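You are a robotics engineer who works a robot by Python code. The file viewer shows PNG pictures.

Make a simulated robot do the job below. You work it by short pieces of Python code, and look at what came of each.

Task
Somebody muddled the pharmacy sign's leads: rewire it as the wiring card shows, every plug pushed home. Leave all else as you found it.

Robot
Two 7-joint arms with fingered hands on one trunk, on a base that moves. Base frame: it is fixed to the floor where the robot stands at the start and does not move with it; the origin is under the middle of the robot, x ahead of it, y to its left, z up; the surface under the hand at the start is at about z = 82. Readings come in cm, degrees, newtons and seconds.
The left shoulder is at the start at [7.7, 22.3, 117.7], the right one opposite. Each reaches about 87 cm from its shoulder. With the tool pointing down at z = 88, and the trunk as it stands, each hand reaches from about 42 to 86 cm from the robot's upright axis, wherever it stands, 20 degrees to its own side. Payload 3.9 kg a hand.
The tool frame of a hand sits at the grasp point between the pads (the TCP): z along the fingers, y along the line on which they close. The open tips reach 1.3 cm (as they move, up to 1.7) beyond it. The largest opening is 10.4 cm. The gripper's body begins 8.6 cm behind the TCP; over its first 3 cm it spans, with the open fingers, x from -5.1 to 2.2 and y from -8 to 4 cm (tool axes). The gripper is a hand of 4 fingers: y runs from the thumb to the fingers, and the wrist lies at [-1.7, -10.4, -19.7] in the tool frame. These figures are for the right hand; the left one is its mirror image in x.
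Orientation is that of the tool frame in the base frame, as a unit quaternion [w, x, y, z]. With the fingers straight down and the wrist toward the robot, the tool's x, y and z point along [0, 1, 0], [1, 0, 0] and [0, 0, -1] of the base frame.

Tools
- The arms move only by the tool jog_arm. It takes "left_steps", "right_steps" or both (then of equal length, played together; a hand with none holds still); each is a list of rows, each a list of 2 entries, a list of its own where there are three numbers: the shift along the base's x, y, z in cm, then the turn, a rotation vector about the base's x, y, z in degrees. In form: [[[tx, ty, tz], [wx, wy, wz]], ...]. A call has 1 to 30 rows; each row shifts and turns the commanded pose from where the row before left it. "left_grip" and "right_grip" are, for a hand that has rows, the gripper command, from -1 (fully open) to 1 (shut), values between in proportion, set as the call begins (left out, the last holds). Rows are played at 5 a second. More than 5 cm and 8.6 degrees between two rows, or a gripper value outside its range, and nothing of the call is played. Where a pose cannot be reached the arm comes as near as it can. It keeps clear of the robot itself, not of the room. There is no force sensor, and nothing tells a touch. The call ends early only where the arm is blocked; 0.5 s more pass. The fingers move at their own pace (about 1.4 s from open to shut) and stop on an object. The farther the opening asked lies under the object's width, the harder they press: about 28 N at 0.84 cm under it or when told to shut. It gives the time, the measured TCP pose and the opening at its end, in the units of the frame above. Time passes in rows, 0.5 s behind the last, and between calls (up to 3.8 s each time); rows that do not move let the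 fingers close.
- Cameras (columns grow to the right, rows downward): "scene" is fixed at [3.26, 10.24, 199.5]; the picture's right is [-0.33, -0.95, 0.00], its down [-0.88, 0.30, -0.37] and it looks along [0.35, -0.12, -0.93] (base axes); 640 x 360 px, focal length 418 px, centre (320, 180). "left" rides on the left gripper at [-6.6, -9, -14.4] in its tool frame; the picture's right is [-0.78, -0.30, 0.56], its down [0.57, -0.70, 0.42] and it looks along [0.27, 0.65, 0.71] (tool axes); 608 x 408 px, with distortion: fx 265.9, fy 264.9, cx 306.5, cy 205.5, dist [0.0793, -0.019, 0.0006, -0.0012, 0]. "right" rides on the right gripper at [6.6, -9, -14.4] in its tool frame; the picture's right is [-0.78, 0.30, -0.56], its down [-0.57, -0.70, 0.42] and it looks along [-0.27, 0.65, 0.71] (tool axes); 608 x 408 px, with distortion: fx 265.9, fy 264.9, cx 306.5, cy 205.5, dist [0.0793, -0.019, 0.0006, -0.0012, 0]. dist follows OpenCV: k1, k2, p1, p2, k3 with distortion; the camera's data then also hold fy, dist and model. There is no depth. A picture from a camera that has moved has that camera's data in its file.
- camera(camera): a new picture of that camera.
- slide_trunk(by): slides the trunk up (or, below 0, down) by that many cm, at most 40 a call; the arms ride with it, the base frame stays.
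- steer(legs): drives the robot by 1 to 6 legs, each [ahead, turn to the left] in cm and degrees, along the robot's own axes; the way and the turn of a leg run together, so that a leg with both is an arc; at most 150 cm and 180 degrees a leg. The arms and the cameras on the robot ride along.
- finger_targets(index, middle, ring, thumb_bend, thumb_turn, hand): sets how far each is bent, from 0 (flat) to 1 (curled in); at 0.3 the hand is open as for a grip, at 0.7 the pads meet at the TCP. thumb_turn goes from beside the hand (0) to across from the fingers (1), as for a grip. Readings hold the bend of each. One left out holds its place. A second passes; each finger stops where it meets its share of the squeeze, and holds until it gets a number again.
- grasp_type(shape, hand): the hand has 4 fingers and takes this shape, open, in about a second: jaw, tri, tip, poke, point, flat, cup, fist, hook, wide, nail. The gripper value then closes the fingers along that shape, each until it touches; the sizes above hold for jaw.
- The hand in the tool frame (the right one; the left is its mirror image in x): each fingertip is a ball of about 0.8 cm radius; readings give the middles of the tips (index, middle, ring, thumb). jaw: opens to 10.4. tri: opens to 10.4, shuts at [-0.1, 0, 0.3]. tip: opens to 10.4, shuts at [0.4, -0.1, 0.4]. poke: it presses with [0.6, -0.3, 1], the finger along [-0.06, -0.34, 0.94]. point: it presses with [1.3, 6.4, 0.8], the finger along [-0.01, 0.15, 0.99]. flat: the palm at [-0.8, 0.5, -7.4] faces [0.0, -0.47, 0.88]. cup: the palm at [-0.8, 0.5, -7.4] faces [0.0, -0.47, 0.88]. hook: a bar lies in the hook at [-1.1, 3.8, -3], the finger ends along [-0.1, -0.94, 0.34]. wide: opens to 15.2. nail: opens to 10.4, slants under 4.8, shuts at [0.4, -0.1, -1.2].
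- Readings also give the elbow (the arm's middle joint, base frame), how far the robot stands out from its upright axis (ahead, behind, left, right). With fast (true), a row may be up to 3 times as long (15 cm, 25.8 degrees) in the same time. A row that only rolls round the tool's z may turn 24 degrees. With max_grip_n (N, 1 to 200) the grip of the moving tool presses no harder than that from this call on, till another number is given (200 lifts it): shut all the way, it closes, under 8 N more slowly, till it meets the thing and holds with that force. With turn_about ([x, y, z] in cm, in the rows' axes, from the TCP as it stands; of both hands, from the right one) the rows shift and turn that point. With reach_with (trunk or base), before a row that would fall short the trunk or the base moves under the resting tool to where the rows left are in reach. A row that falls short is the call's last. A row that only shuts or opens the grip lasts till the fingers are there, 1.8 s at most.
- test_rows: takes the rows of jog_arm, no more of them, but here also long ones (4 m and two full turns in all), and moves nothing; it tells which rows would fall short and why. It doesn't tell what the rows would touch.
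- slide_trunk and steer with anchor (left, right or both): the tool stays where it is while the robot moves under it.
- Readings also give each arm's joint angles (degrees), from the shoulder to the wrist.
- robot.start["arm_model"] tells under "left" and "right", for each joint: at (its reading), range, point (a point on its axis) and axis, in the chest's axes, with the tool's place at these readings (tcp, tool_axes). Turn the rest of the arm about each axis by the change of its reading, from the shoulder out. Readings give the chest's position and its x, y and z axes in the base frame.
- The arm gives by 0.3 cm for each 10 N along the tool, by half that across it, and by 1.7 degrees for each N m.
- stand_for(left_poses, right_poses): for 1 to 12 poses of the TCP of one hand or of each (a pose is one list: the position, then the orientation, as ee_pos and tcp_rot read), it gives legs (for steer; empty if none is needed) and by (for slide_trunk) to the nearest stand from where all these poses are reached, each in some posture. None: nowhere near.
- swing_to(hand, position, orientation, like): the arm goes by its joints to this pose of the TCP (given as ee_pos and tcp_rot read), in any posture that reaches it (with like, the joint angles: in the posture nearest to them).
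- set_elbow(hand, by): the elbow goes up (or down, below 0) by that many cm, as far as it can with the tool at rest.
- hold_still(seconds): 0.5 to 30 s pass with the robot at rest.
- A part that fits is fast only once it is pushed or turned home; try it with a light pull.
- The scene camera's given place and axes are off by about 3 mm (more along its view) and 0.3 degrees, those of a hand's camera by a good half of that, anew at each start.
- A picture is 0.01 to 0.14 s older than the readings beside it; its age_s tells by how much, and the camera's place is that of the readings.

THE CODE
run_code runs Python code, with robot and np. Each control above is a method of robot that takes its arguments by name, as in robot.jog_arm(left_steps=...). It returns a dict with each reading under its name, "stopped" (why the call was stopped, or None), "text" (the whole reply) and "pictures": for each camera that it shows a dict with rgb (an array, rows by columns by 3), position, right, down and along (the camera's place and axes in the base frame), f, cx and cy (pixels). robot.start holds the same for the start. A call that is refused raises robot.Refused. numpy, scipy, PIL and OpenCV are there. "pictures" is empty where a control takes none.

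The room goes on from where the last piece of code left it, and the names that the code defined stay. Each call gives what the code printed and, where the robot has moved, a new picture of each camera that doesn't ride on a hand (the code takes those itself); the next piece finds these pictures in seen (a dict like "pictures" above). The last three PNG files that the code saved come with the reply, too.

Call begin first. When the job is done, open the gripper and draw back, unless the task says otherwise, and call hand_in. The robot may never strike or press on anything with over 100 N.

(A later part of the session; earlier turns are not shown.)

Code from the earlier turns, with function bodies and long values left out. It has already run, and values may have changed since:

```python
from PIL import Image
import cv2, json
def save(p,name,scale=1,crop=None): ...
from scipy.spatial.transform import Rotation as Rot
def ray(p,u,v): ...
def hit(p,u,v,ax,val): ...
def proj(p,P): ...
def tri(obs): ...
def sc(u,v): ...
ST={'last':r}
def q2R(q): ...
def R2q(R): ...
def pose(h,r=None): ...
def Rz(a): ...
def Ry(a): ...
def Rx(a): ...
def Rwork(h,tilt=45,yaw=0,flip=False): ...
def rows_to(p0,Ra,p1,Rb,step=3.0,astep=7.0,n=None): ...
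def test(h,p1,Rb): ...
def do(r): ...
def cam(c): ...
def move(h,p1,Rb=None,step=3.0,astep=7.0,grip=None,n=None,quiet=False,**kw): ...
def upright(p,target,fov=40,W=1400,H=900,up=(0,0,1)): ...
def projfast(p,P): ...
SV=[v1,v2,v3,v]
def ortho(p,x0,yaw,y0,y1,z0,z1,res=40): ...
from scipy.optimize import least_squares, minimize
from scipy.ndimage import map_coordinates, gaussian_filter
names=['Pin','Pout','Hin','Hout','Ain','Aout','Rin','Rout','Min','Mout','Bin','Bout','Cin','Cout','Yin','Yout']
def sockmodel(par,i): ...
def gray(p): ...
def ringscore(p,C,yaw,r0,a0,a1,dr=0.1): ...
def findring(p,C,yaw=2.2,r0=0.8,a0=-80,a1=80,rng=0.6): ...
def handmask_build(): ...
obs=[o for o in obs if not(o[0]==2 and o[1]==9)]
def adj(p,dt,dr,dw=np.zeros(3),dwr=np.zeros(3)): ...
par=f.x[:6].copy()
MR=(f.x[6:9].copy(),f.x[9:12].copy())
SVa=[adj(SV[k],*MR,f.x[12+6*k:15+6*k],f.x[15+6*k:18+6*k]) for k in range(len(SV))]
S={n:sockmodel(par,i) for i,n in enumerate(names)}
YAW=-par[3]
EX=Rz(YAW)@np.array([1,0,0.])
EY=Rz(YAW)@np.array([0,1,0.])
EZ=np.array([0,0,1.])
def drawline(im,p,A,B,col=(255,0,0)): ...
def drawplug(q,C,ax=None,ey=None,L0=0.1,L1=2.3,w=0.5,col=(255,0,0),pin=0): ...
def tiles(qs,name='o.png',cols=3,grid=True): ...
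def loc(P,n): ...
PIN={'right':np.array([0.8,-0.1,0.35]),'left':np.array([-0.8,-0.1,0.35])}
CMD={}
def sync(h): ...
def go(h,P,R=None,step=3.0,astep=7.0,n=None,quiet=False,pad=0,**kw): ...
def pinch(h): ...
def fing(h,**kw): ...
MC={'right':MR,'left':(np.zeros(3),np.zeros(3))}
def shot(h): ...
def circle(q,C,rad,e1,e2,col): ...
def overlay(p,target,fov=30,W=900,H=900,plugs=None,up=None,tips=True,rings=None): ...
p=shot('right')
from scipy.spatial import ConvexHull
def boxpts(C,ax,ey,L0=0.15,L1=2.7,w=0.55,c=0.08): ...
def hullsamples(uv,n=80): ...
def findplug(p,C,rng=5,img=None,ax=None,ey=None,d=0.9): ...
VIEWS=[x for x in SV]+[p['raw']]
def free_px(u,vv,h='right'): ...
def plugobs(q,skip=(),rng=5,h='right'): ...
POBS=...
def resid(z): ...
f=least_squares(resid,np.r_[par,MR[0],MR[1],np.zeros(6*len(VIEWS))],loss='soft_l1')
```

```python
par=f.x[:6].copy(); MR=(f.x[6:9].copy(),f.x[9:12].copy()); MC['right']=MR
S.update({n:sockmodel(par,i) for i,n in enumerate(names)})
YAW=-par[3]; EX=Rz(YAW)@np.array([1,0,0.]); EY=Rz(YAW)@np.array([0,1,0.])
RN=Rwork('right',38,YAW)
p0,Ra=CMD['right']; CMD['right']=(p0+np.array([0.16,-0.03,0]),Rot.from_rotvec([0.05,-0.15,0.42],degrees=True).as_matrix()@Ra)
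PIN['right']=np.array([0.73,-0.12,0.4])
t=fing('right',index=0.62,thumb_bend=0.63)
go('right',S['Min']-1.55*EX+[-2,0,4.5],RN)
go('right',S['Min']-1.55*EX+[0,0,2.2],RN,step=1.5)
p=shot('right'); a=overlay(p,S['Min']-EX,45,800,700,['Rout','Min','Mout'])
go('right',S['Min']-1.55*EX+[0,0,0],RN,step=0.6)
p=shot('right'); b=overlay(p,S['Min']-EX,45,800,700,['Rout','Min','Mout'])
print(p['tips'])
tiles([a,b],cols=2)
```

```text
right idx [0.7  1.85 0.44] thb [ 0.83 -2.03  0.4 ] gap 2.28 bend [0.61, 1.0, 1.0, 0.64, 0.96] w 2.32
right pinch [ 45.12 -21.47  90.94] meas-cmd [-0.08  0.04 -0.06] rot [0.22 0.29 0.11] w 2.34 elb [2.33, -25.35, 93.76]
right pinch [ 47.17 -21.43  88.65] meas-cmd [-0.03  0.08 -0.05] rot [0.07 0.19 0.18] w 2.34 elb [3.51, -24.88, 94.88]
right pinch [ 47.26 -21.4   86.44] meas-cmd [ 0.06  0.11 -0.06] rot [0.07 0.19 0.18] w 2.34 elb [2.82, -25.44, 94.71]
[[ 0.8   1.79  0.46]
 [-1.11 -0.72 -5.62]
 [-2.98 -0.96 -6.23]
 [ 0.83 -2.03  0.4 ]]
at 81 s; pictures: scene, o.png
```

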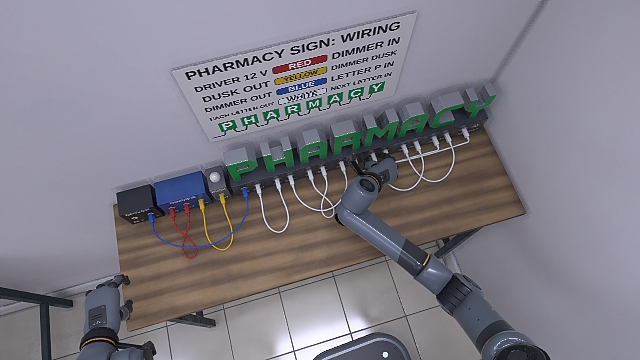

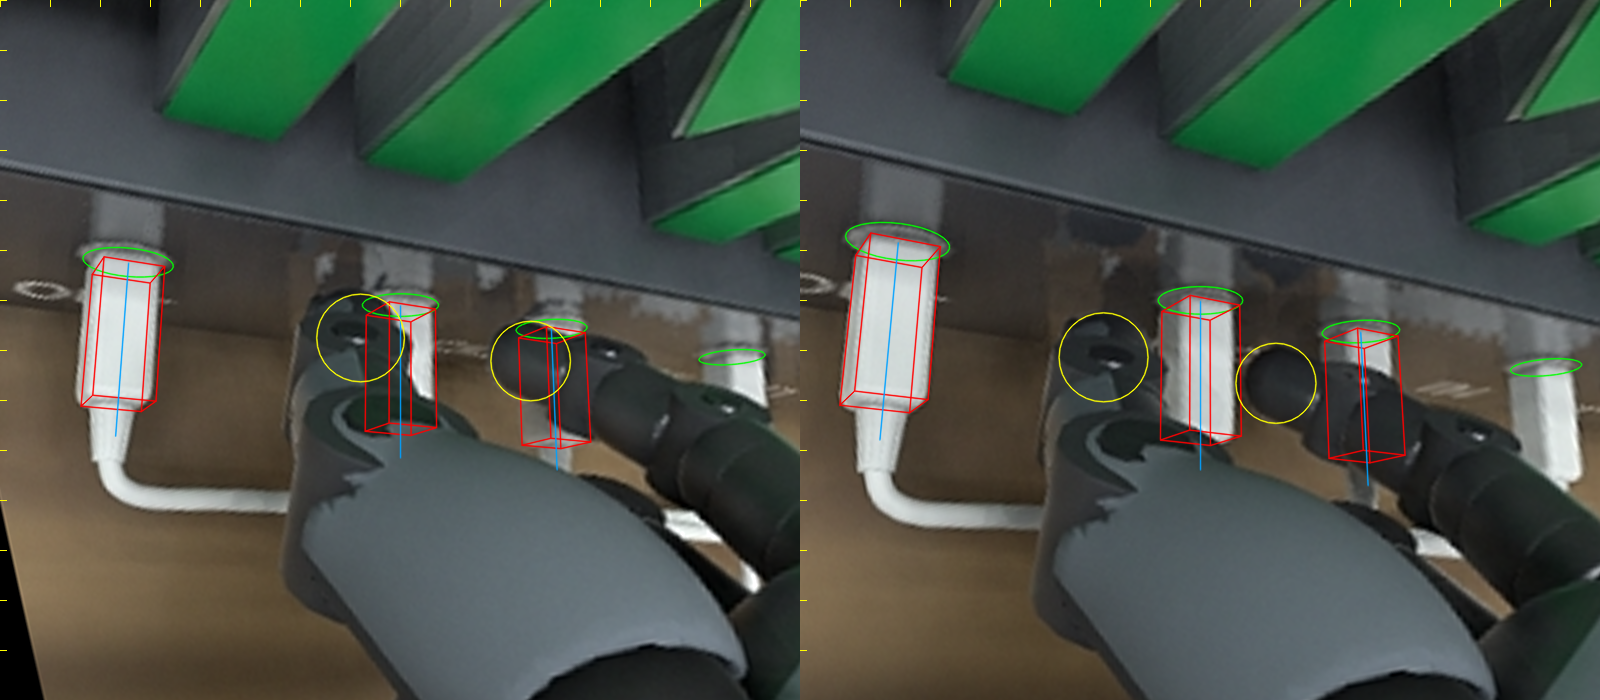

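```python
go('right',pinch('right')-0.1*EY)
t=fing('right',index=0.76,thumb_bend=0.76)
r=do(robot.hold_still(seconds=0.6)); print(r['right_fingertips'],r['right_bend'],r['right_ee_pos'])
print(r['text'])
p=shot('right'); a=overlay(p,S['Min']-EX,45,800,700,['Rout','Min','Mout']); b=upright(p,S['Min']-EX,25,800,700,up=EX)
tiles([a,b],cols=2)
```

```text
right pinch [ 47.12 -21.59  86.5 ] meas-cmd [-0.08  0.02 -0.  ] rot [0.07 0.19 0.18] w 2.34 elb [3.06, -25.51, 94.55]
right idx [0.77 1.43 0.38] thb [ 0.77 -0.74  0.31] gap 0.57 bend [0.65, 1.0, 1.0, 0.71, 0.97] w 0.75
[[0.77, 1.43, 0.38], [-1.11, -0.72, -5.62], [-2.98, -0.96, -6.23], [0.77, -0.74, 0.31]] [0.65, 1.0, 1.0, 0.71, 0.97] [46.31, -21.3, 86.31]
clock: 83.6
left_ee_pos: [28.0, 48.11, 104.0]
left_tcp_rot: [0.121, 0.696, 0.697, 0.122]
left_width: 2.88
left_shape: tip
left_bend: [0.59, 0.93, 0.95, 0.59, 1.0]
left_fingertips: [[-0.85, 2.25, 0.48], [1.14, -0.37, -4.64], [3.0, -0.67, -5.37], [0.05, -2.47, 0.28]]
left_joint angles: [-4.3, 41.0, 32.9, 126.4, 50.9, -76.5, 2.4]
left_elbow: [-14.47, 42.64, 96.6]
right_ee_pos: [46.31, -21.3, 86.31]
right_tcp_rot: [0.005, 0.945, -0.02, 0.325]
right_width: 0.75
right_shape: fingers
right_bend: [0.65, 1.0, 1.0, 0.71, 0.97]
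right_fingertips: [[0.77, 1.43, 0.38], [-1.11, -0.72, -5.62], [-2.98, -0.96, -6.23], [0.77, -0.74, 0.31]]
right_joint angles: [30.7, 12.2, -29.6, 77.9, -24.7, -92.9, 135.3]
right_elbow: [3.06, -25.51, 94.55]
trunk travel left (down, up): [-62.9, 31.1]
robot x, y, heading: [-22.3, -0.06, 0.2]
stands out: [70.6, 23.5, 53.1, 32.8]
chest position: [-21.98, 0.01, 117.73]
chest axes: [[1.0, 0.0012, -0.0001], [-0.0012, 1.0, -0.001], [0.0001, 0.001, 1.0]]
at 84 s; pictures: scene, o.png
```

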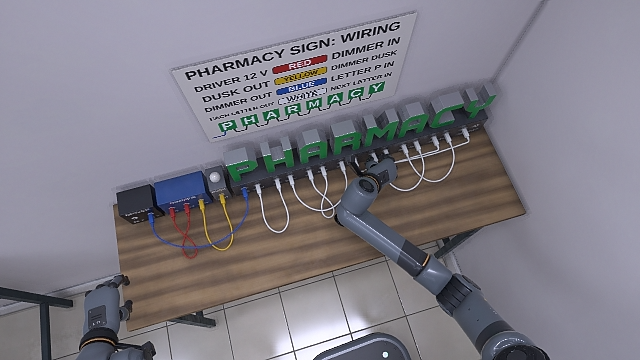

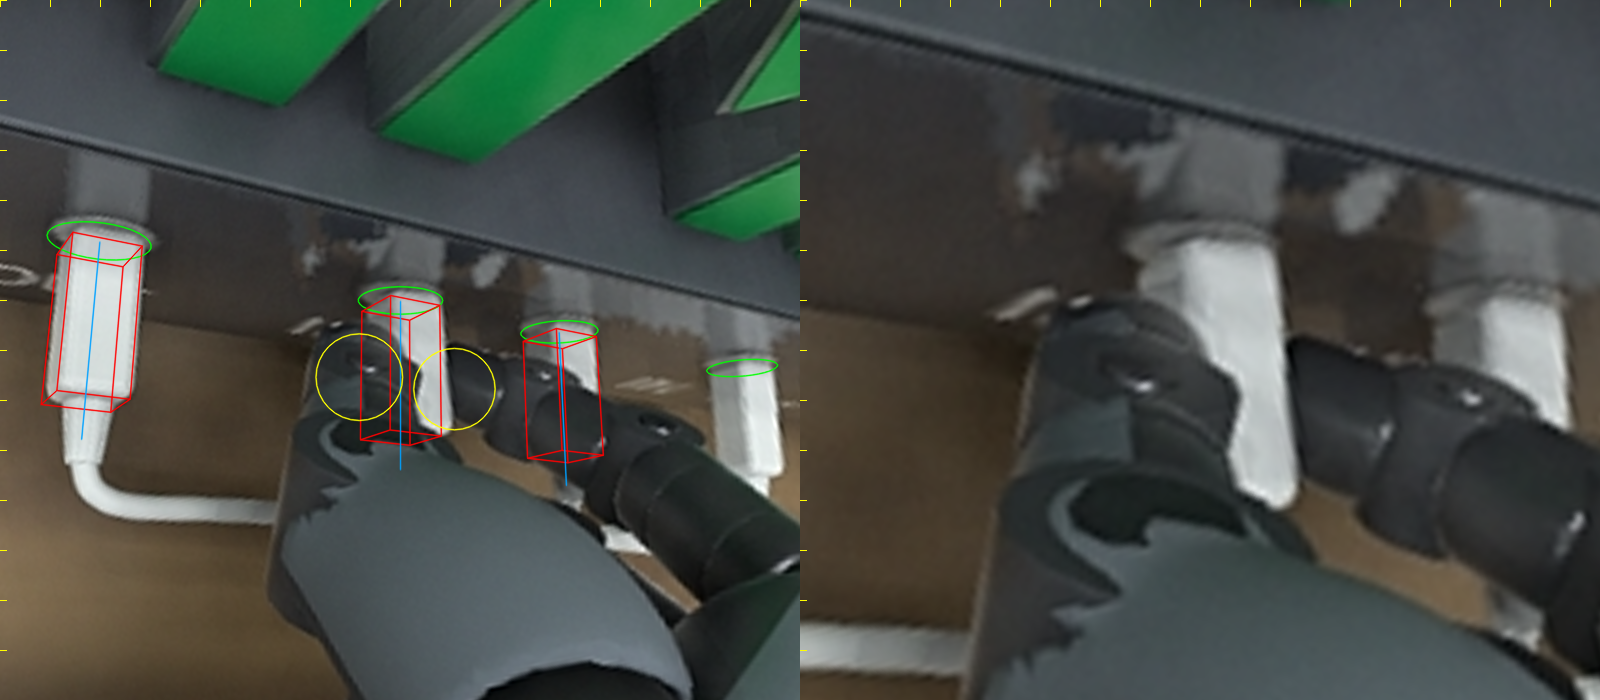

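```python
def setpin(h):
    t=np.array(ST['last'][h+'_fingertips']); PIN[h]=(t[0]+t[3])/2; return PIN[h]
print(setpin('right'))
go('right',S['Min']-1.55*EX,step=0.2,pad=2)
print(ST['last']['right_fingertips'],ST['last']['right_bend'])
p=shot('right'); a=overlay(p,S['Min']-EX,45,800,700,['Rout','Min','Mout']); b=upright(p,S['Min']-EX,25,800,700,up=EX)
tiles([a,b],cols=2)
```

```text
[0.77 0.34 0.34]
right pinch [ 47.04 -21.46  86.52] meas-cmd [-0.16  0.05  0.01] rot [0.21 0.18 0.11] w 0.75 elb [2.92, -24.97, 94.36]
[[0.77, 1.69, 0.25], [-1.11, -0.72, -5.62], [-2.98, -0.96, -6.23], [0.93, -0.58, 0.18]] [0.64, 1.0, 1.0, 0.72, 0.96]
at 85 s; pictures: scene, o.png
```

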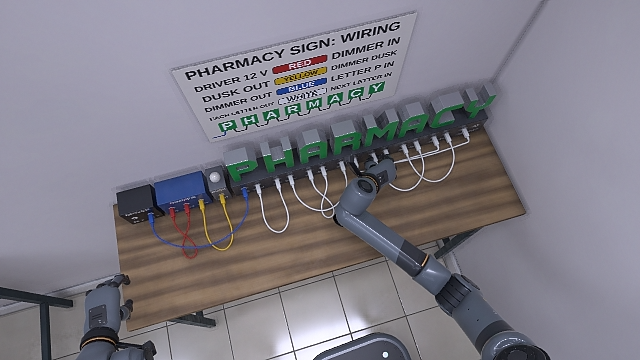

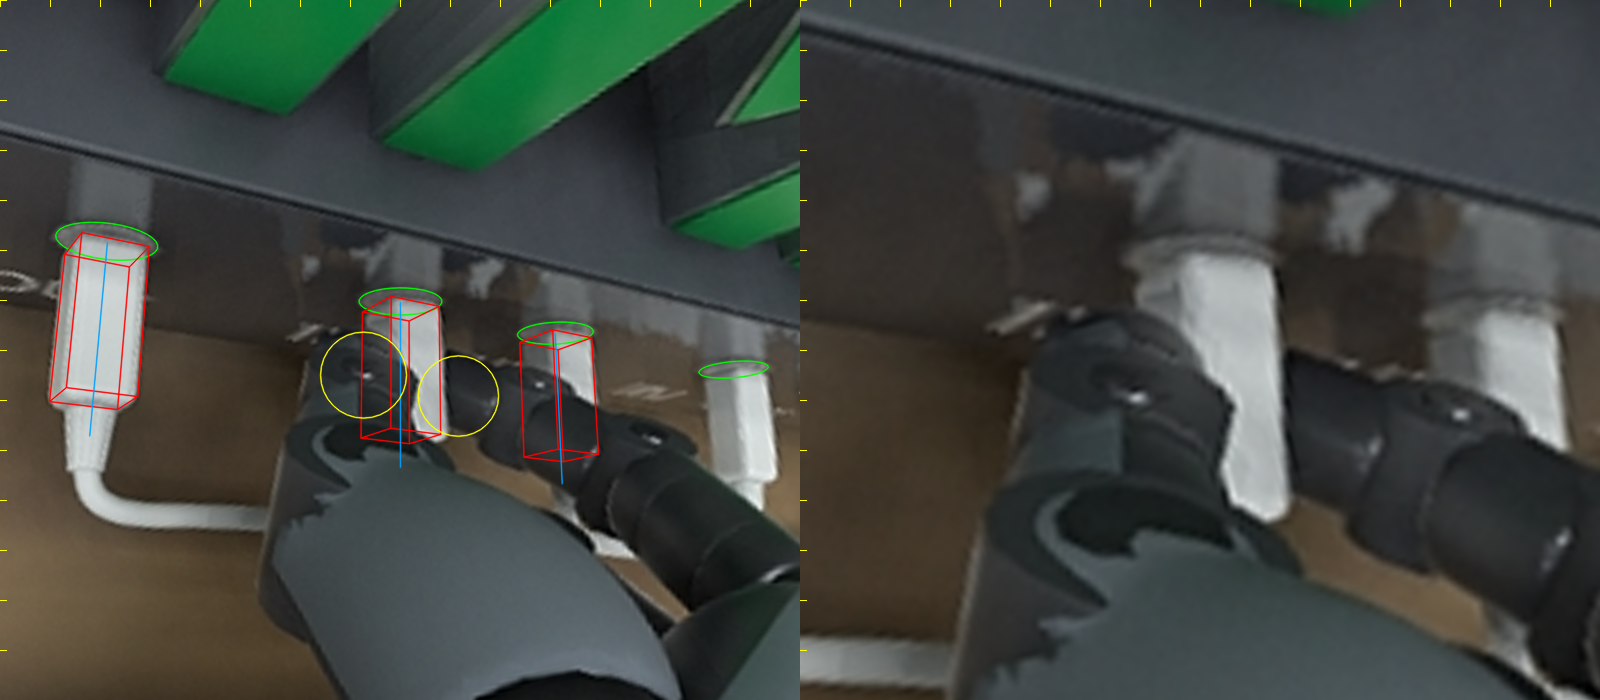

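```python
fing('left',index=0.5,thumb_bend=0.62,thumb_turn=0.935,middle=1,ring=1)
for b in [0.64,0.66,0.68,0.70,0.72,0.74]: fing('left',thumb_bend=b)
fing('left',thumb_bend=0.5,index=0.62)
for b in [0.64,0.66,0.68,0.70,0.72,0.74]: fing('left',index=b)
fing('left',thumb_bend=0.63,index=0.62)
print(ST['last']['right_fingertips'],ST['last']['right_bend'])
```

```text
left idx [-0.9   3.31  0.42] thb [-0.83 -1.99  0.33] gap 3.70 bend [0.5, 1.0, 1.0, 0.61, 0.96] w 3.83
left idx [-0.9   3.31  0.42] thb [-0.81 -1.79  0.29] gap 3.50 bend [0.5, 1.0, 1.0, 0.64, 0.96] w 3.55
left idx [-0.9   3.31  0.42] thb [-0.79 -1.65  0.26] gap 3.36 bend [0.5, 1.0, 1.0, 0.65, 0.96] w 3.4
left idx [-0.9   3.31  0.42] thb [-0.82 -1.26  0.3 ] gap 2.97 bend [0.5, 1.0, 1.0, 0.67, 0.96] w 3.12
left idx [-0.9   3.31  0.42] thb [-0.78 -1.02  0.31] gap 2.73 bend [0.5, 1.0, 1.0, 0.7, 0.96] w 2.83
left idx [-0.9   3.31  0.42] thb [-0.76 -0.55  0.23] gap 2.27 bend [0.5, 1.0, 1.0, 0.72, 0.97] w 2.44
left idx [-0.9   3.31  0.42] thb [-0.95 -0.18  0.12] gap 1.90 bend [0.5, 1.0, 1.0, 0.74, 0.96] w 2.03
left idx [-0.76  1.84  0.43] thb [-0.92 -3.61  0.35] gap 3.85 bend [0.62, 1.0, 1.0, 0.52, 0.94] w 3.96
left idx [-0.78  1.61  0.32] thb [-0.92 -3.61  0.35] gap 3.62 bend [0.64, 1.0, 1.0, 0.51, 0.93] w 3.67
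left idx [-0.8   1.27  0.41] thb [-0.92 -3.61  0.35] gap 3.28 bend [0.66, 1.0, 1.0, 0.52, 0.93] w 3.42
left idx [-0.84  1.02  0.4 ] thb [-0.92 -3.61  0.35] gap 3.03 bend [0.68, 1.0, 1.0, 0.52, 0.93] w 3.13
left idx [-0.7   0.83  0.39] thb [-0.92 -3.61  0.35] gap 2.85 bend [0.7, 1.0, 1.0, 0.53, 0.93] w 2.87
left idx [-0.66  0.31  0.08] thb [-0.92 -3.61  0.35] gap 2.34 bend [0.72, 1.0, 1.0, 0.54, 0.93] w 2.41
left idx [-0.75 -0.12 -0.24] thb [-0.92 -3.61  0.35] gap 1.94 bend [0.74, 1.0, 1.0, 0.55, 0.93] w 2.08
left idx [-0.82  1.69  0.43] thb [-0.78 -1.91  0.29] gap 2.00 bend [0.63, 1.0, 1.0, 0.63, 0.95] w 2.23
[[0.75, 1.68, 0.43], [-1.11, -0.72, -5.62], [-2.98, -0.96, -6.23], [0.9, -0.49, 0.21]] [0.64, 1.0, 1.0, 0.72, 0.96]
at 98 s; pictures: scene
```

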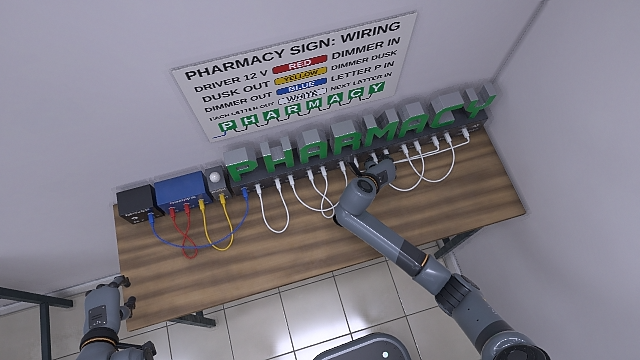

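```python
PIN0={'right':np.array([0.78,-0.12,0.35]),'left':np.array([-0.8,-0.1,0.35])}
fing('right',index=0.61,thumb_bend=0.62)
PIN['right']=PIN0['right'].copy()
go('right',S['Min']-1.5*EX,step=0.3)
fing('right',index=0.665,thumb_bend=0.68)
fing('right',index=0.725,thumb_bend=0.725)
r=do(robot.hold_still(seconds=0.6)); print(r['right_fingertips'],r['right_bend'],r['right_ee_pos'])
p=shot('right'); a=overlay(p,S['Min']-EX,45,800,700,['Rout','Min','Mout']); b=upright(p,S['Min']-EX,25,800,700,up=EX)
tiles([a,b],cols=2)
```

```text
right idx [0.82 1.96 0.29] thb [ 0.9  -2.11  0.32] gap 2.47 bend [0.61, 1.0, 1.0, 0.61, 0.95] w 2.66
right pinch [ 47.13 -21.31  86.51] meas-cmd [-0.12  0.2   0.01] rot [0.18 0.18 0.22] w 2.53 elb [2.8, -25.02, 94.61]
right idx [0.76 1.27 0.47] thb [ 0.77 -1.34  0.44] gap 1.01 bend [0.66, 1.0, 1.0, 0.68, 0.96] w 1.05
right idx [0.75 1.51 0.53] thb [ 0.88 -0.77  0.37] gap 0.69 bend [0.63, 1.0, 1.0, 0.71, 0.96] w 0.82
[[0.75, 1.51, 0.53], [-1.11, -0.72, -5.62], [-2.98, -0.96, -6.23], [0.88, -0.77, 0.37]] [0.63, 1.0, 1.0, 0.71, 0.96] [46.3, -21.25, 86.27]
at 103 s; pictures: scene, o.png
```

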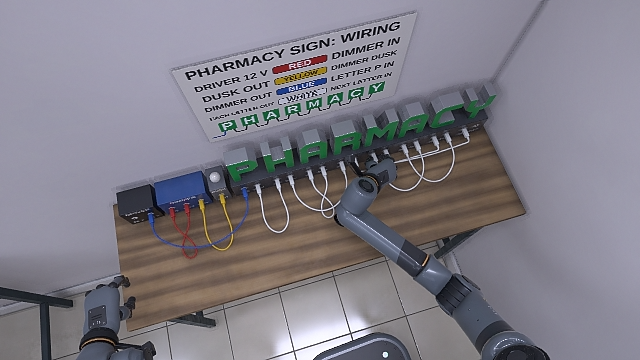

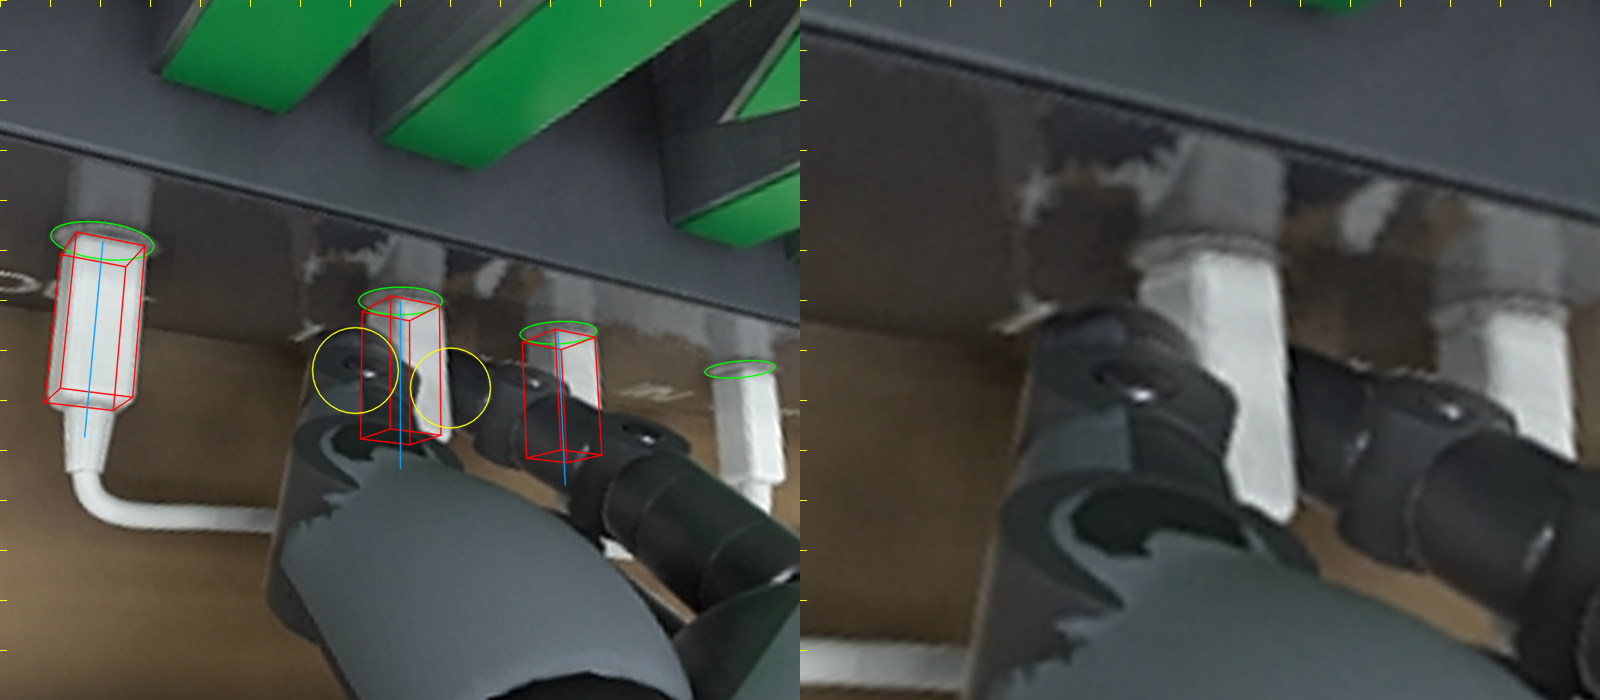

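```python
fing('right',index=0.665,thumb_bend=0.68)
fing('right',index=0.76,thumb_bend=0.70)
r=do(robot.hold_still(seconds=0.6)); print(r['right_fingertips'],r['right_bend'],r['right_ee_pos'])
p=shot('right'); a=overlay(p,S['Min']-EX,45,800,700,['Rout','Min','Mout']); b=upright(p,S['Min']-EX,25,800,700,up=EX)
tiles([a,b],cols=2)
```

```text
right idx [0.84 1.59 0.36] thb [ 0.77 -0.94  0.17] gap 0.94 bend [0.64, 1.0, 1.0, 0.66, 0.96] w 1.14
right idx [0.8  0.81 0.09] thb [ 0.63 -1.49  0.61] gap 0.76 bend [0.71, 1.0, 1.0, 0.7, 0.97] w 0.88
[[0.73, 0.83, 0.11], [-1.11, -0.72, -5.62], [-2.98, -0.96, -6.23], [0.63, -1.49, 0.61]] [0.71, 1.0, 1.0, 0.7, 0.97] [46.47, -21.77, 86.28]
at 106 s; pictures: scene, o.png
```

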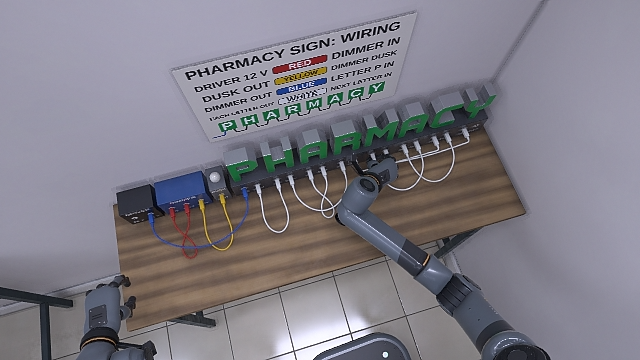

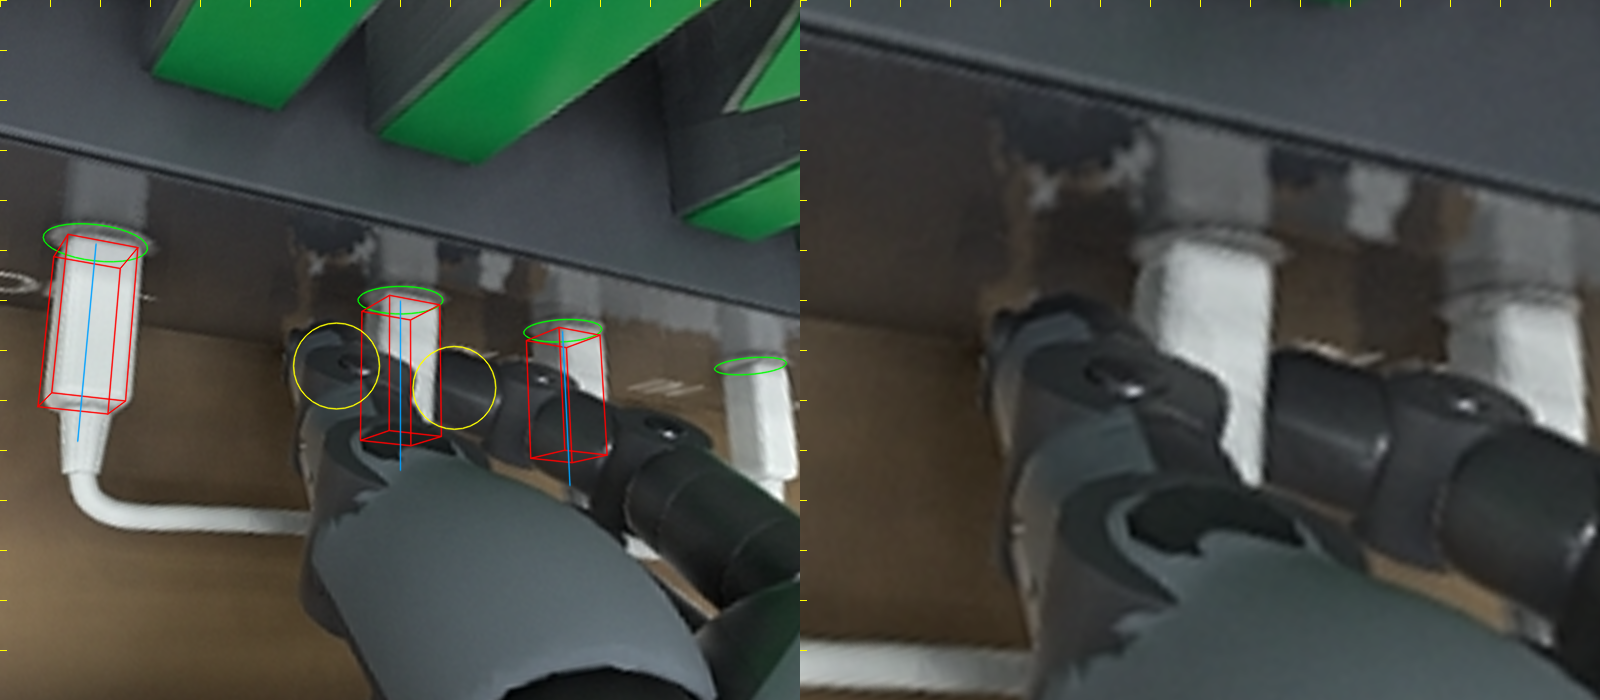

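```python
fing('right',index=0.61,thumb_bend=0.62)
fing('right',index=0.665,thumb_bend=0.68)
fing('right',index=0.74,thumb_bend=0.718)
r=do(robot.hold_still(seconds=0.6)); print(r['right_fingertips'],r['right_bend'],r['right_ee_pos'])
p=shot('right'); a=overlay(p,S['Min']-EX,45,800,700,['Rout','Min','Mout']); b=upright(p,S['Min']-EX,25,800,700,up=EX)
tiles([a,b],cols=2)
```

```text
right idx [0.83 1.82 0.46] thb [ 0.96 -2.07  0.37] gap 2.29 bend [0.63, 1.0, 1.0, 0.62, 0.95] w 2.39
right idx [0.75 1.42 0.35] thb [ 0.77 -1.12  0.27] gap 0.94 bend [0.65, 1.0, 1.0, 0.68, 0.96] w 1.01
right idx [0.85 1.33 0.56] thb [ 0.77 -0.93  0.44] gap 0.66 bend [0.65, 1.0, 1.0, 0.7, 0.97] w 0.81
[[0.85, 1.33, 0.56], [-1.11, -0.72, -5.62], [-2.98, -0.96, -6.23], [0.83, -1.06, 0.38]] [0.65, 1.0, 1.0, 0.7, 0.97] [46.42, -21.47, 86.27]
at 110 s; pictures: scene, o.png
```

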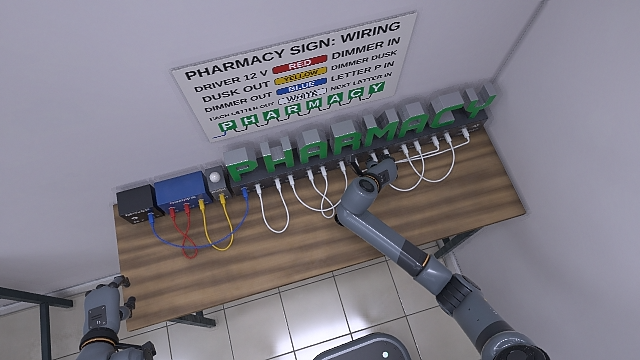

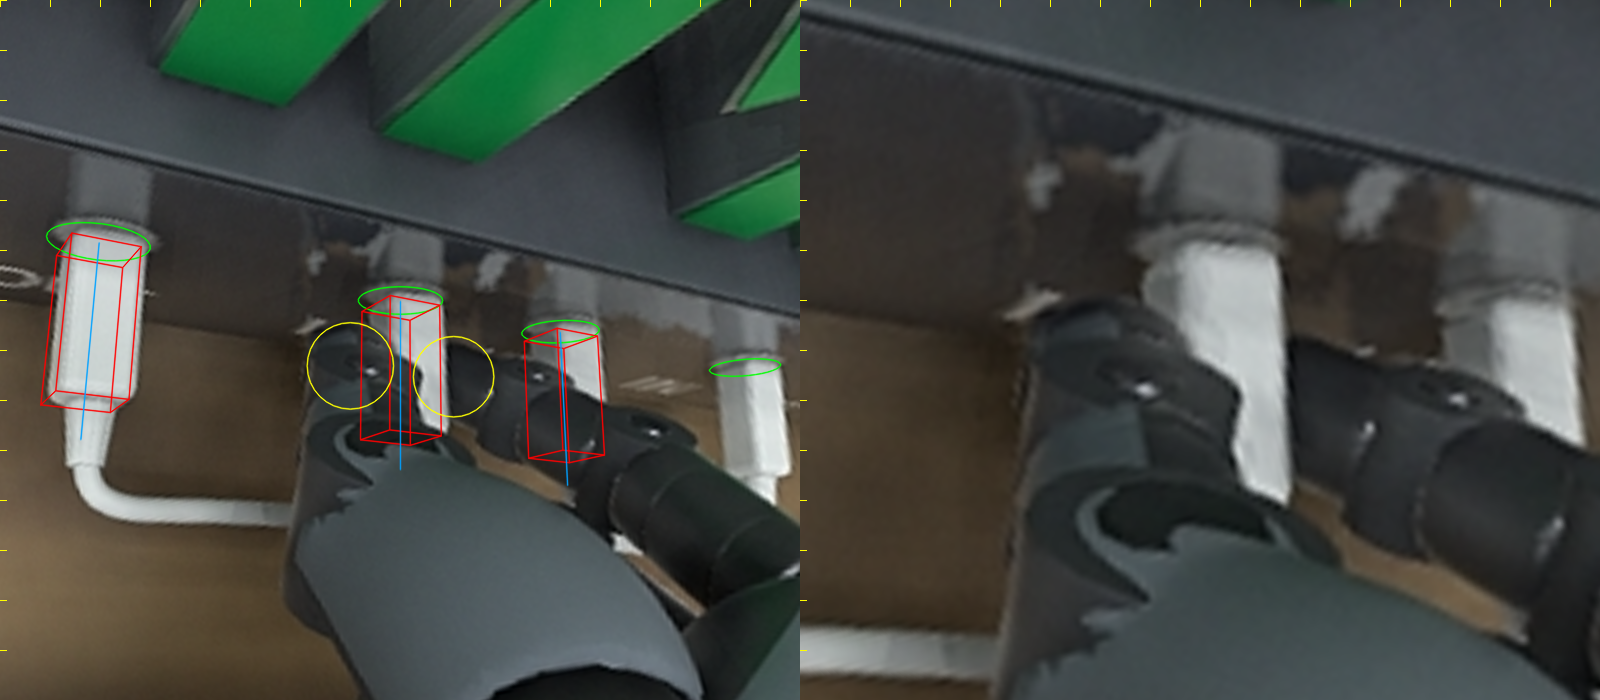

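```python
print(setpin('right'))
go('right',S['Min']-1.45*EX,step=0.2)
Q=[]
for d in [0.5,1.0,1.6,2.4]:
    go('right',S['Min']-(1.45+d)*EX,step=0.2); print(ST['last']['right_fingertips'][0],ST['last']['right_fingertips'][3])
    p=shot('right'); Q.append(upright(p,S['Min']-1.5*EX,25,700,600,up=EX))
tiles(Q,cols=2)
```

```text
[0.84 0.14 0.47]
right pinch [ 47.38 -21.43  86.48] meas-cmd [ 0.08  0.08 -0.02] rot [0.22 0.29 0.11] w 0.82 elb [2.81, -24.96, 94.49]
right pinch [ 47.19 -21.39  86.54] meas-cmd [0.39 0.1  0.04] rot [0.24 0.07 0.36] w 0.82 elb [2.59, -25.47, 94.48]
[0.83, 1.45, 0.52] [0.87, -0.92, 0.43]
right pinch [ 46.24 -21.44  86.53] meas-cmd [-0.06  0.03  0.03] rot [0.43 0.29 0.18] w 0.81 elb [2.01, -25.36, 94.21]
[0.83, 1.45, 0.52] [0.87, -0.92, 0.43]
right pinch [ 45.7  -21.31  86.49] meas-cmd [-0.01  0.13 -0.01] rot [0.29 0.29 0.25] w 0.81 elb [1.67, -25.08, 93.45]
[0.83, 1.45, 0.52] [0.87, -0.92, 0.43]
right pinch [ 44.84 -21.32  86.47] meas-cmd [-0.07  0.08 -0.03] rot [0.29 0.29 0.25] w 0.81 elb [1.26, -25.61, 93.2]
[0.83, 1.45, 0.52] [0.87, -0.92, 0.43]
at 115 s; pictures: scene, o.png
```

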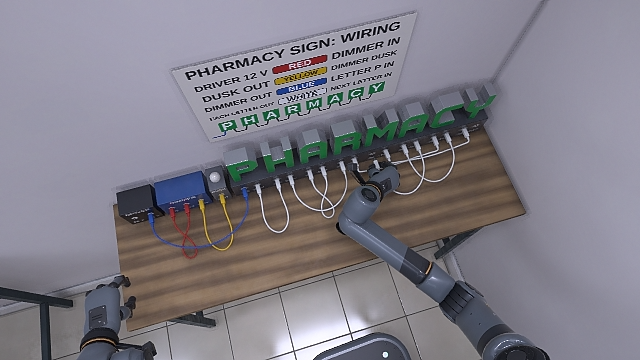

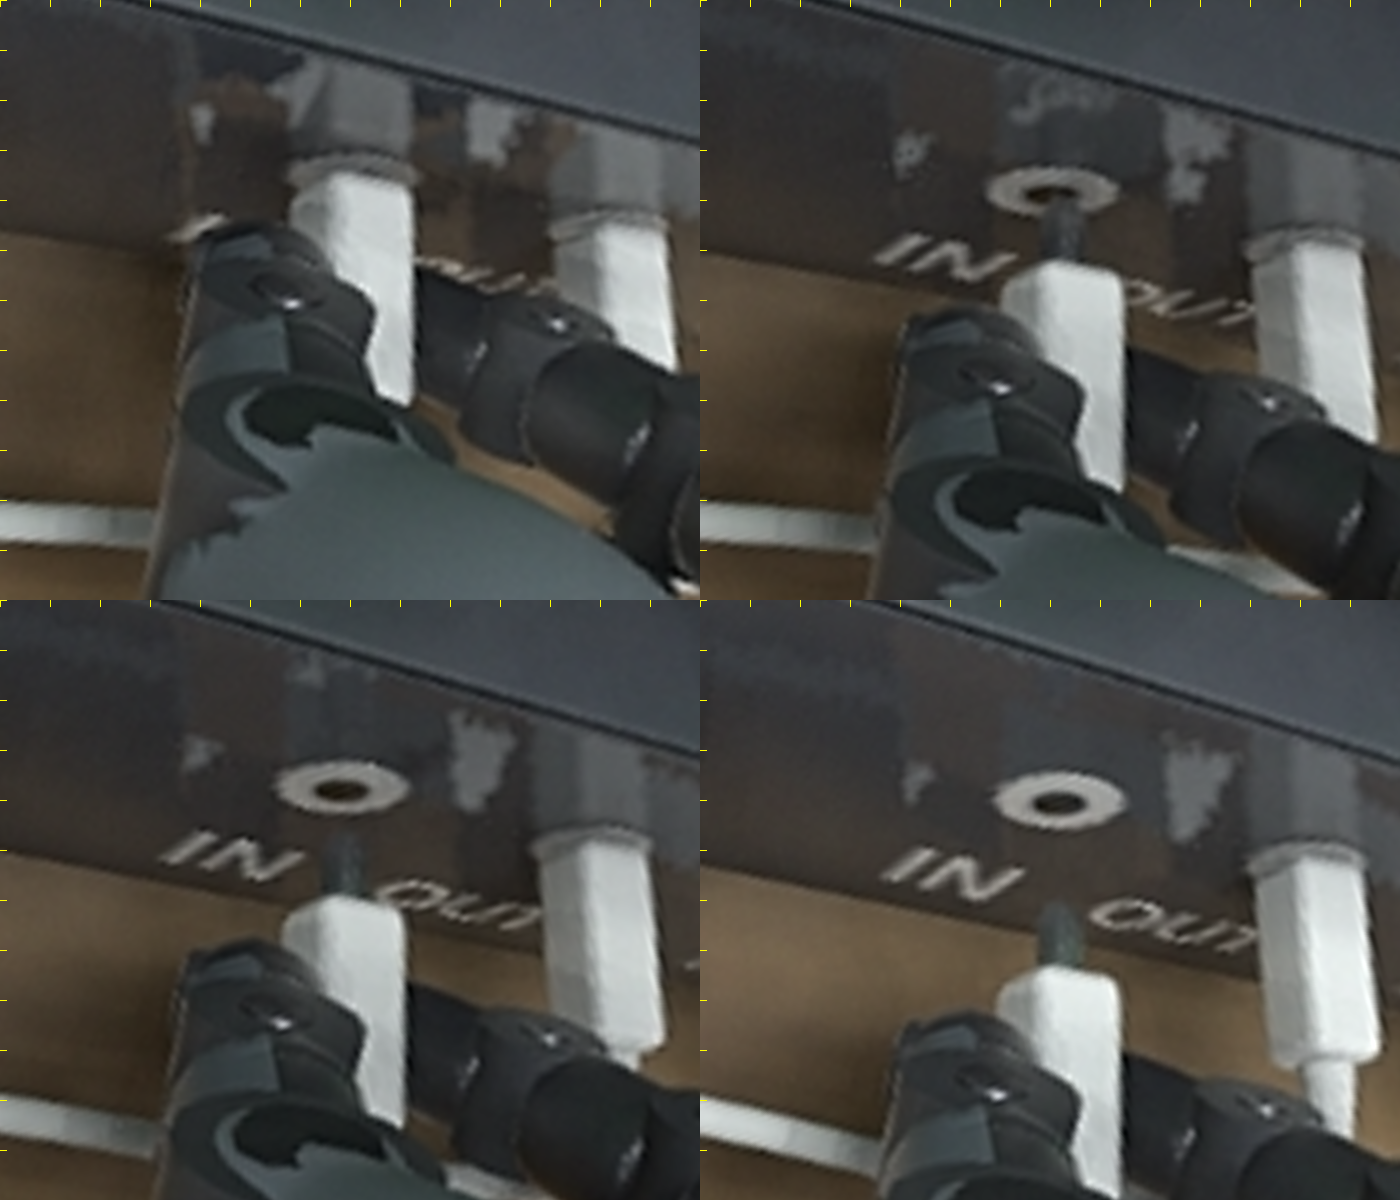

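```python
REF=p; REFcmd=pinch('right')-S['Min']; print(REFcmd@EX,REFcmd@EY,REFcmd[2])
def sview(y0=None,name=None,crop=(300,100,520,230),scale=5):
    s=cam('scene'); im=Image.fromarray(s['rgb']).crop(crop); im=im.resize((im.width*scale,im.height*scale),Image.LANCZOS)
    if name: im.save(name)
    return dict(rgb=np.array(im))
go('right',S['Min']-7*EX+[0,0,3],step=1.5)
go('right',S['Bout']-8*EX+[0,0,5],step=2)
p=shot('right'); save(p,'r1.png',2)
go('right',S['Yin']-8*EX+[0,0,4],step=2)
p=shot('right'); save(p,'r2.png',2)
sview(name='s.png'); print(ST['last']['right_fingertips'])
```

```text
-3.8499999999999983 1.2678457118445724e-15 0.0
right pinch [ 41.65 -21.21  89.46] meas-cmd [-0.1   0.03 -0.04] rot [0.18 0.18 0.22] w 0.81 elb [-0.52, -26.53, 92.46]
right pinch [ 40.1  -35.03  91.3 ] meas-cmd [ 0.02 -0.08 -0.21] rot [-0.01 -0.07  0.03] w 0.81 elb [-4.4, -33.11, 92.67]
right pinch [ 39.06 -50.34  90.46] meas-cmd [-0.25  0.16 -0.05] rot [ 0.14  0.04 -0.04] w 0.81 elb [-7.62, -38.3, 94.6]
[[0.83, 1.45, 0.52], [-1.11, -0.72, -5.62], [-2.98, -0.96, -6.23], [0.87, -0.92, 0.43]]
at 120 s; pictures: scene, r1.png, r2.png, s.png
```

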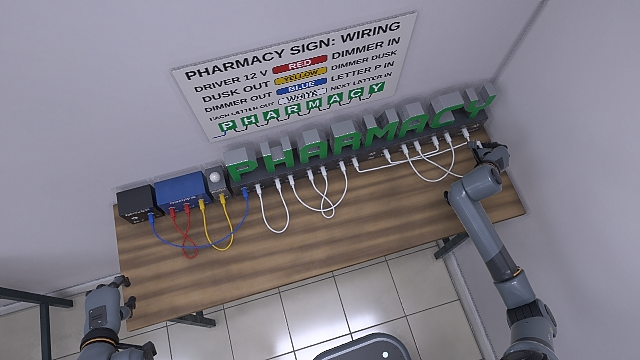

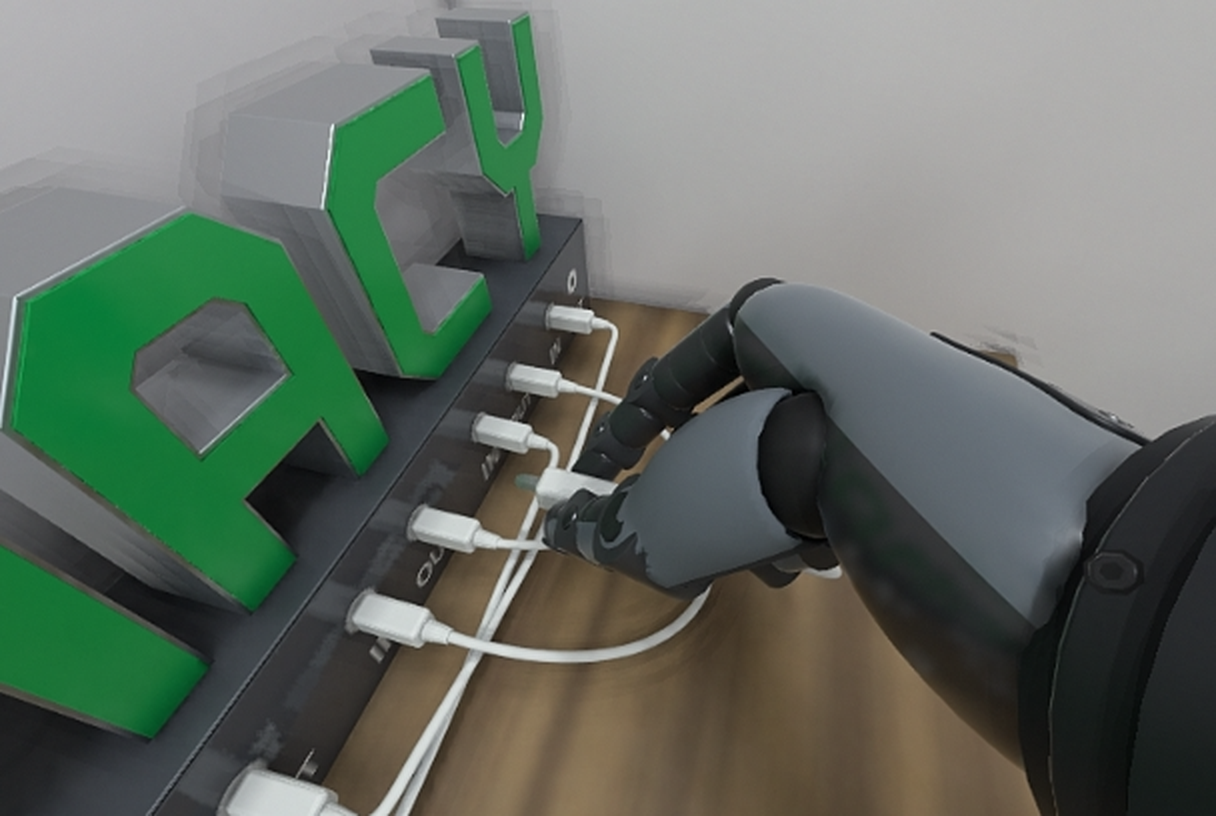

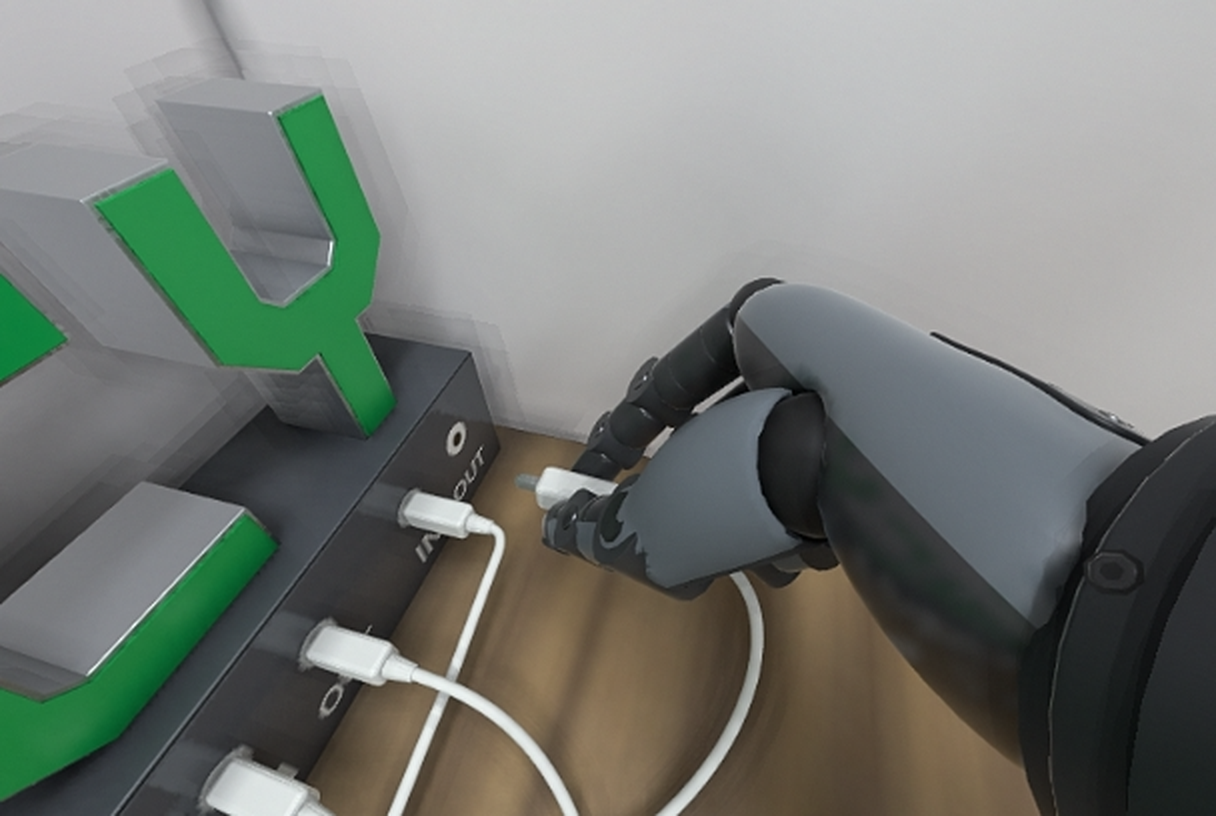

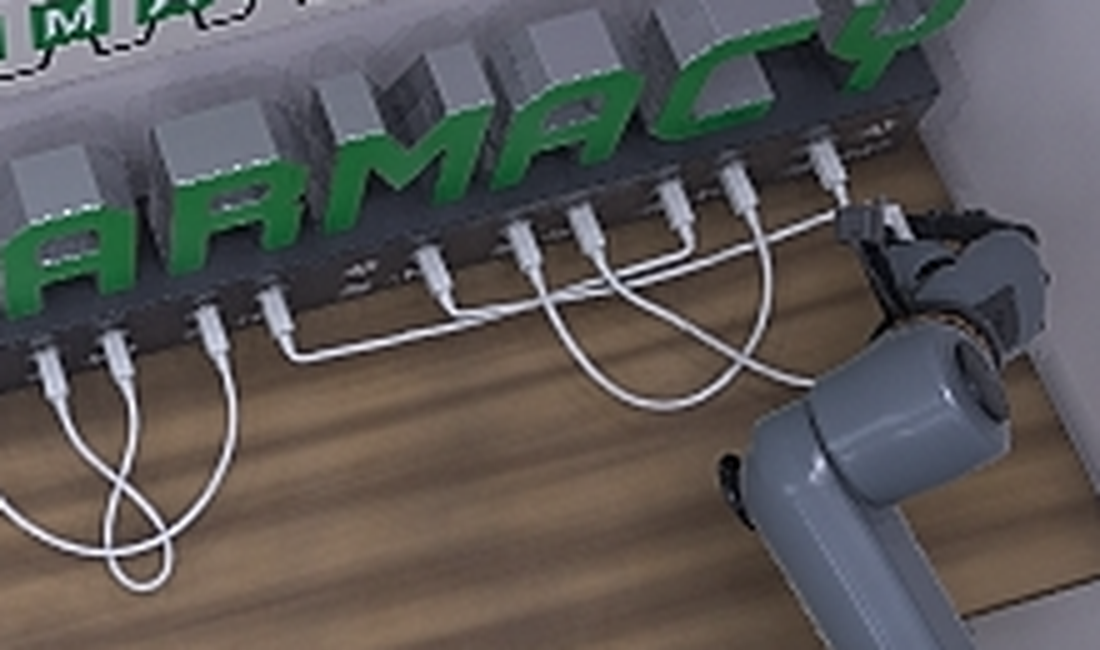

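```python
def findring_img(p,C,rng=8,excl=None):
    a=np.linspace(0,2*np.pi,48,endpoint=False); D=np.cos(a)[:,None]*EY+np.sin(a)[:,None]*EZ
    c0=projfast(p,C); g=gray(p)
    def ring(r): return projfast(p,C+D*r)
    Po=ring(0.82); T=np.roll(Po,-1,0)-np.roll(Po,1,0); N=np.stack([T[:,1],-T[:,0]],1); N/=np.linalg.norm(N,axis=1)[:,None]
    N*=np.sign(((Po-c0)*N).sum(1))[:,None]
    def best(c,rng,st):
        dd=np.arange(-rng,rng+1e-6,st); A,B=np.meshgrid(dd,dd); Dd=(np.stack([A,B],-1)+c)[...,None,:]
        f=lambda m: map_coordinates(g,[m[...,1],m[...,0]],order=1,mode='nearest')
        sc_=np.clip(f(Po+Dd-0.8*N)-f(Po+Dd+0.8*N),-20,90).mean(-1)+0.3*(f(ring(0.57)+Dd).mean(-1)-f(ring(0.1)+Dd).mean(-1))
        k=np.unravel_index(sc_.argmax(),sc_.shape); return Dd[k][0],sc_[k]
    c,_=best(np.zeros(2),rng,0.5); c,sco=best(c,0.6,0.05)
    return c0+c,sco,c
def findheld(q,C,rng=7):
    """front part of the held plug: C = expected place of the plug's mouth point (0.15 ahead of the body)"""
    h=q['h']; uv=projfast(q,boxpts(C,EX,EY)); P,N=hullsamples(uv,120)
    a=projfast(q,C); b=projfast(q,C-EX*2.7); d=(b-a)/np.linalg.norm(b-a); t=(P-a)@d/np.linalg.norm(b-a)
    far=projfast(q,C-EX*1.4+(-1 if h=='right' else 1)*EY)-projfast(q,C-EX*1.4); far/=np.linalg.norm(far)
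    keep=(t<0.22)|((N@far>0.7)&(t<0.7)); P,N=P[keep],N[keep]
    return P,N,a
def relpix(q,n):
    uv,sco,c=findring_img(q,S[n]); return uv,sco,c
def lat(q,n,uv):
    """world shift of the hand (in x and across the ray) that brings socket n to pixel uv"""
    uv0,sco,c=findring_img(q,S[n]); o,d=ray(q,*uv0); side=np.cross(EX,d); side/=np.linalg.norm(side)
    J=np.stack([projfast(q,S[n]+0.1*EX)-projfast(q,S[n]),projfast(q,S[n]+0.1*side)-projfast(q,S[n])],1)/0.1
    e=np.linalg.solve(J,uv0-np.array(uv)); return e,side,sco
print('ref',relpix(REF,'Min'))
go('right',S['Yout']-5*EX+[0,0,0.5],step=2)
go('right',S['Yout']-3.85*EX,step=0.6)
p=shot('right'); print(relpix(p,'Yout')); print(lat(p,'Yout',relpix(REF,'Min')[0]))
print([(names[i],round(s_),np.round(c,1).tolist()) for i,uv,s_,c in plugobs(p,skip=['Min'])])
print([(names[i],round(s_),np.round(c,1).tolist()) for i,uv,s_,c in plugobs(REF,skip=['Min'])])
def held(p,fov=25,W=700,H=600):
    t,R=p['tool']; return upright(p,t+R@(PIN0[p['h']])+EX*1.8,fov,W,H,up=EX)
tiles([held(REF),held(p)],cols=2)
```

```text
ref (array([239.72, 235.26]), np.float64(105.19831537161221), array([ 2.75, -0.95]))
right pinch [ 42.06 -54.6   87.07] meas-cmd [-0.05  0.04  0.06] rot [-0.01  0.04  0.03] w 0.81 elb [-5.82, -39.06, 95.73]
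right pinch [ 43.26 -54.37  86.68] meas-cmd [0.   0.32 0.17] rot [-0.08 -0.06 -0.11] w 0.81 elb [-4.52, -38.66, 96.14]
(array([239.3, 236. ]), np.float64(92.54481659764357), array([-0.7 , -1.75]))
(array([0.02, 0.06]), array([ 0.04,  0.85, -0.53]), np.float64(92.54481659764357))
[]
[('Rout', 76, [4.6, -2.5]), ('Bout', 62, [1.8, -0.0]), ('Cin', 72, [1.3, 0.4]), ('Cout', 68, [1.2, 0.2])]
at 123 s; pictures: scene, o.png
```

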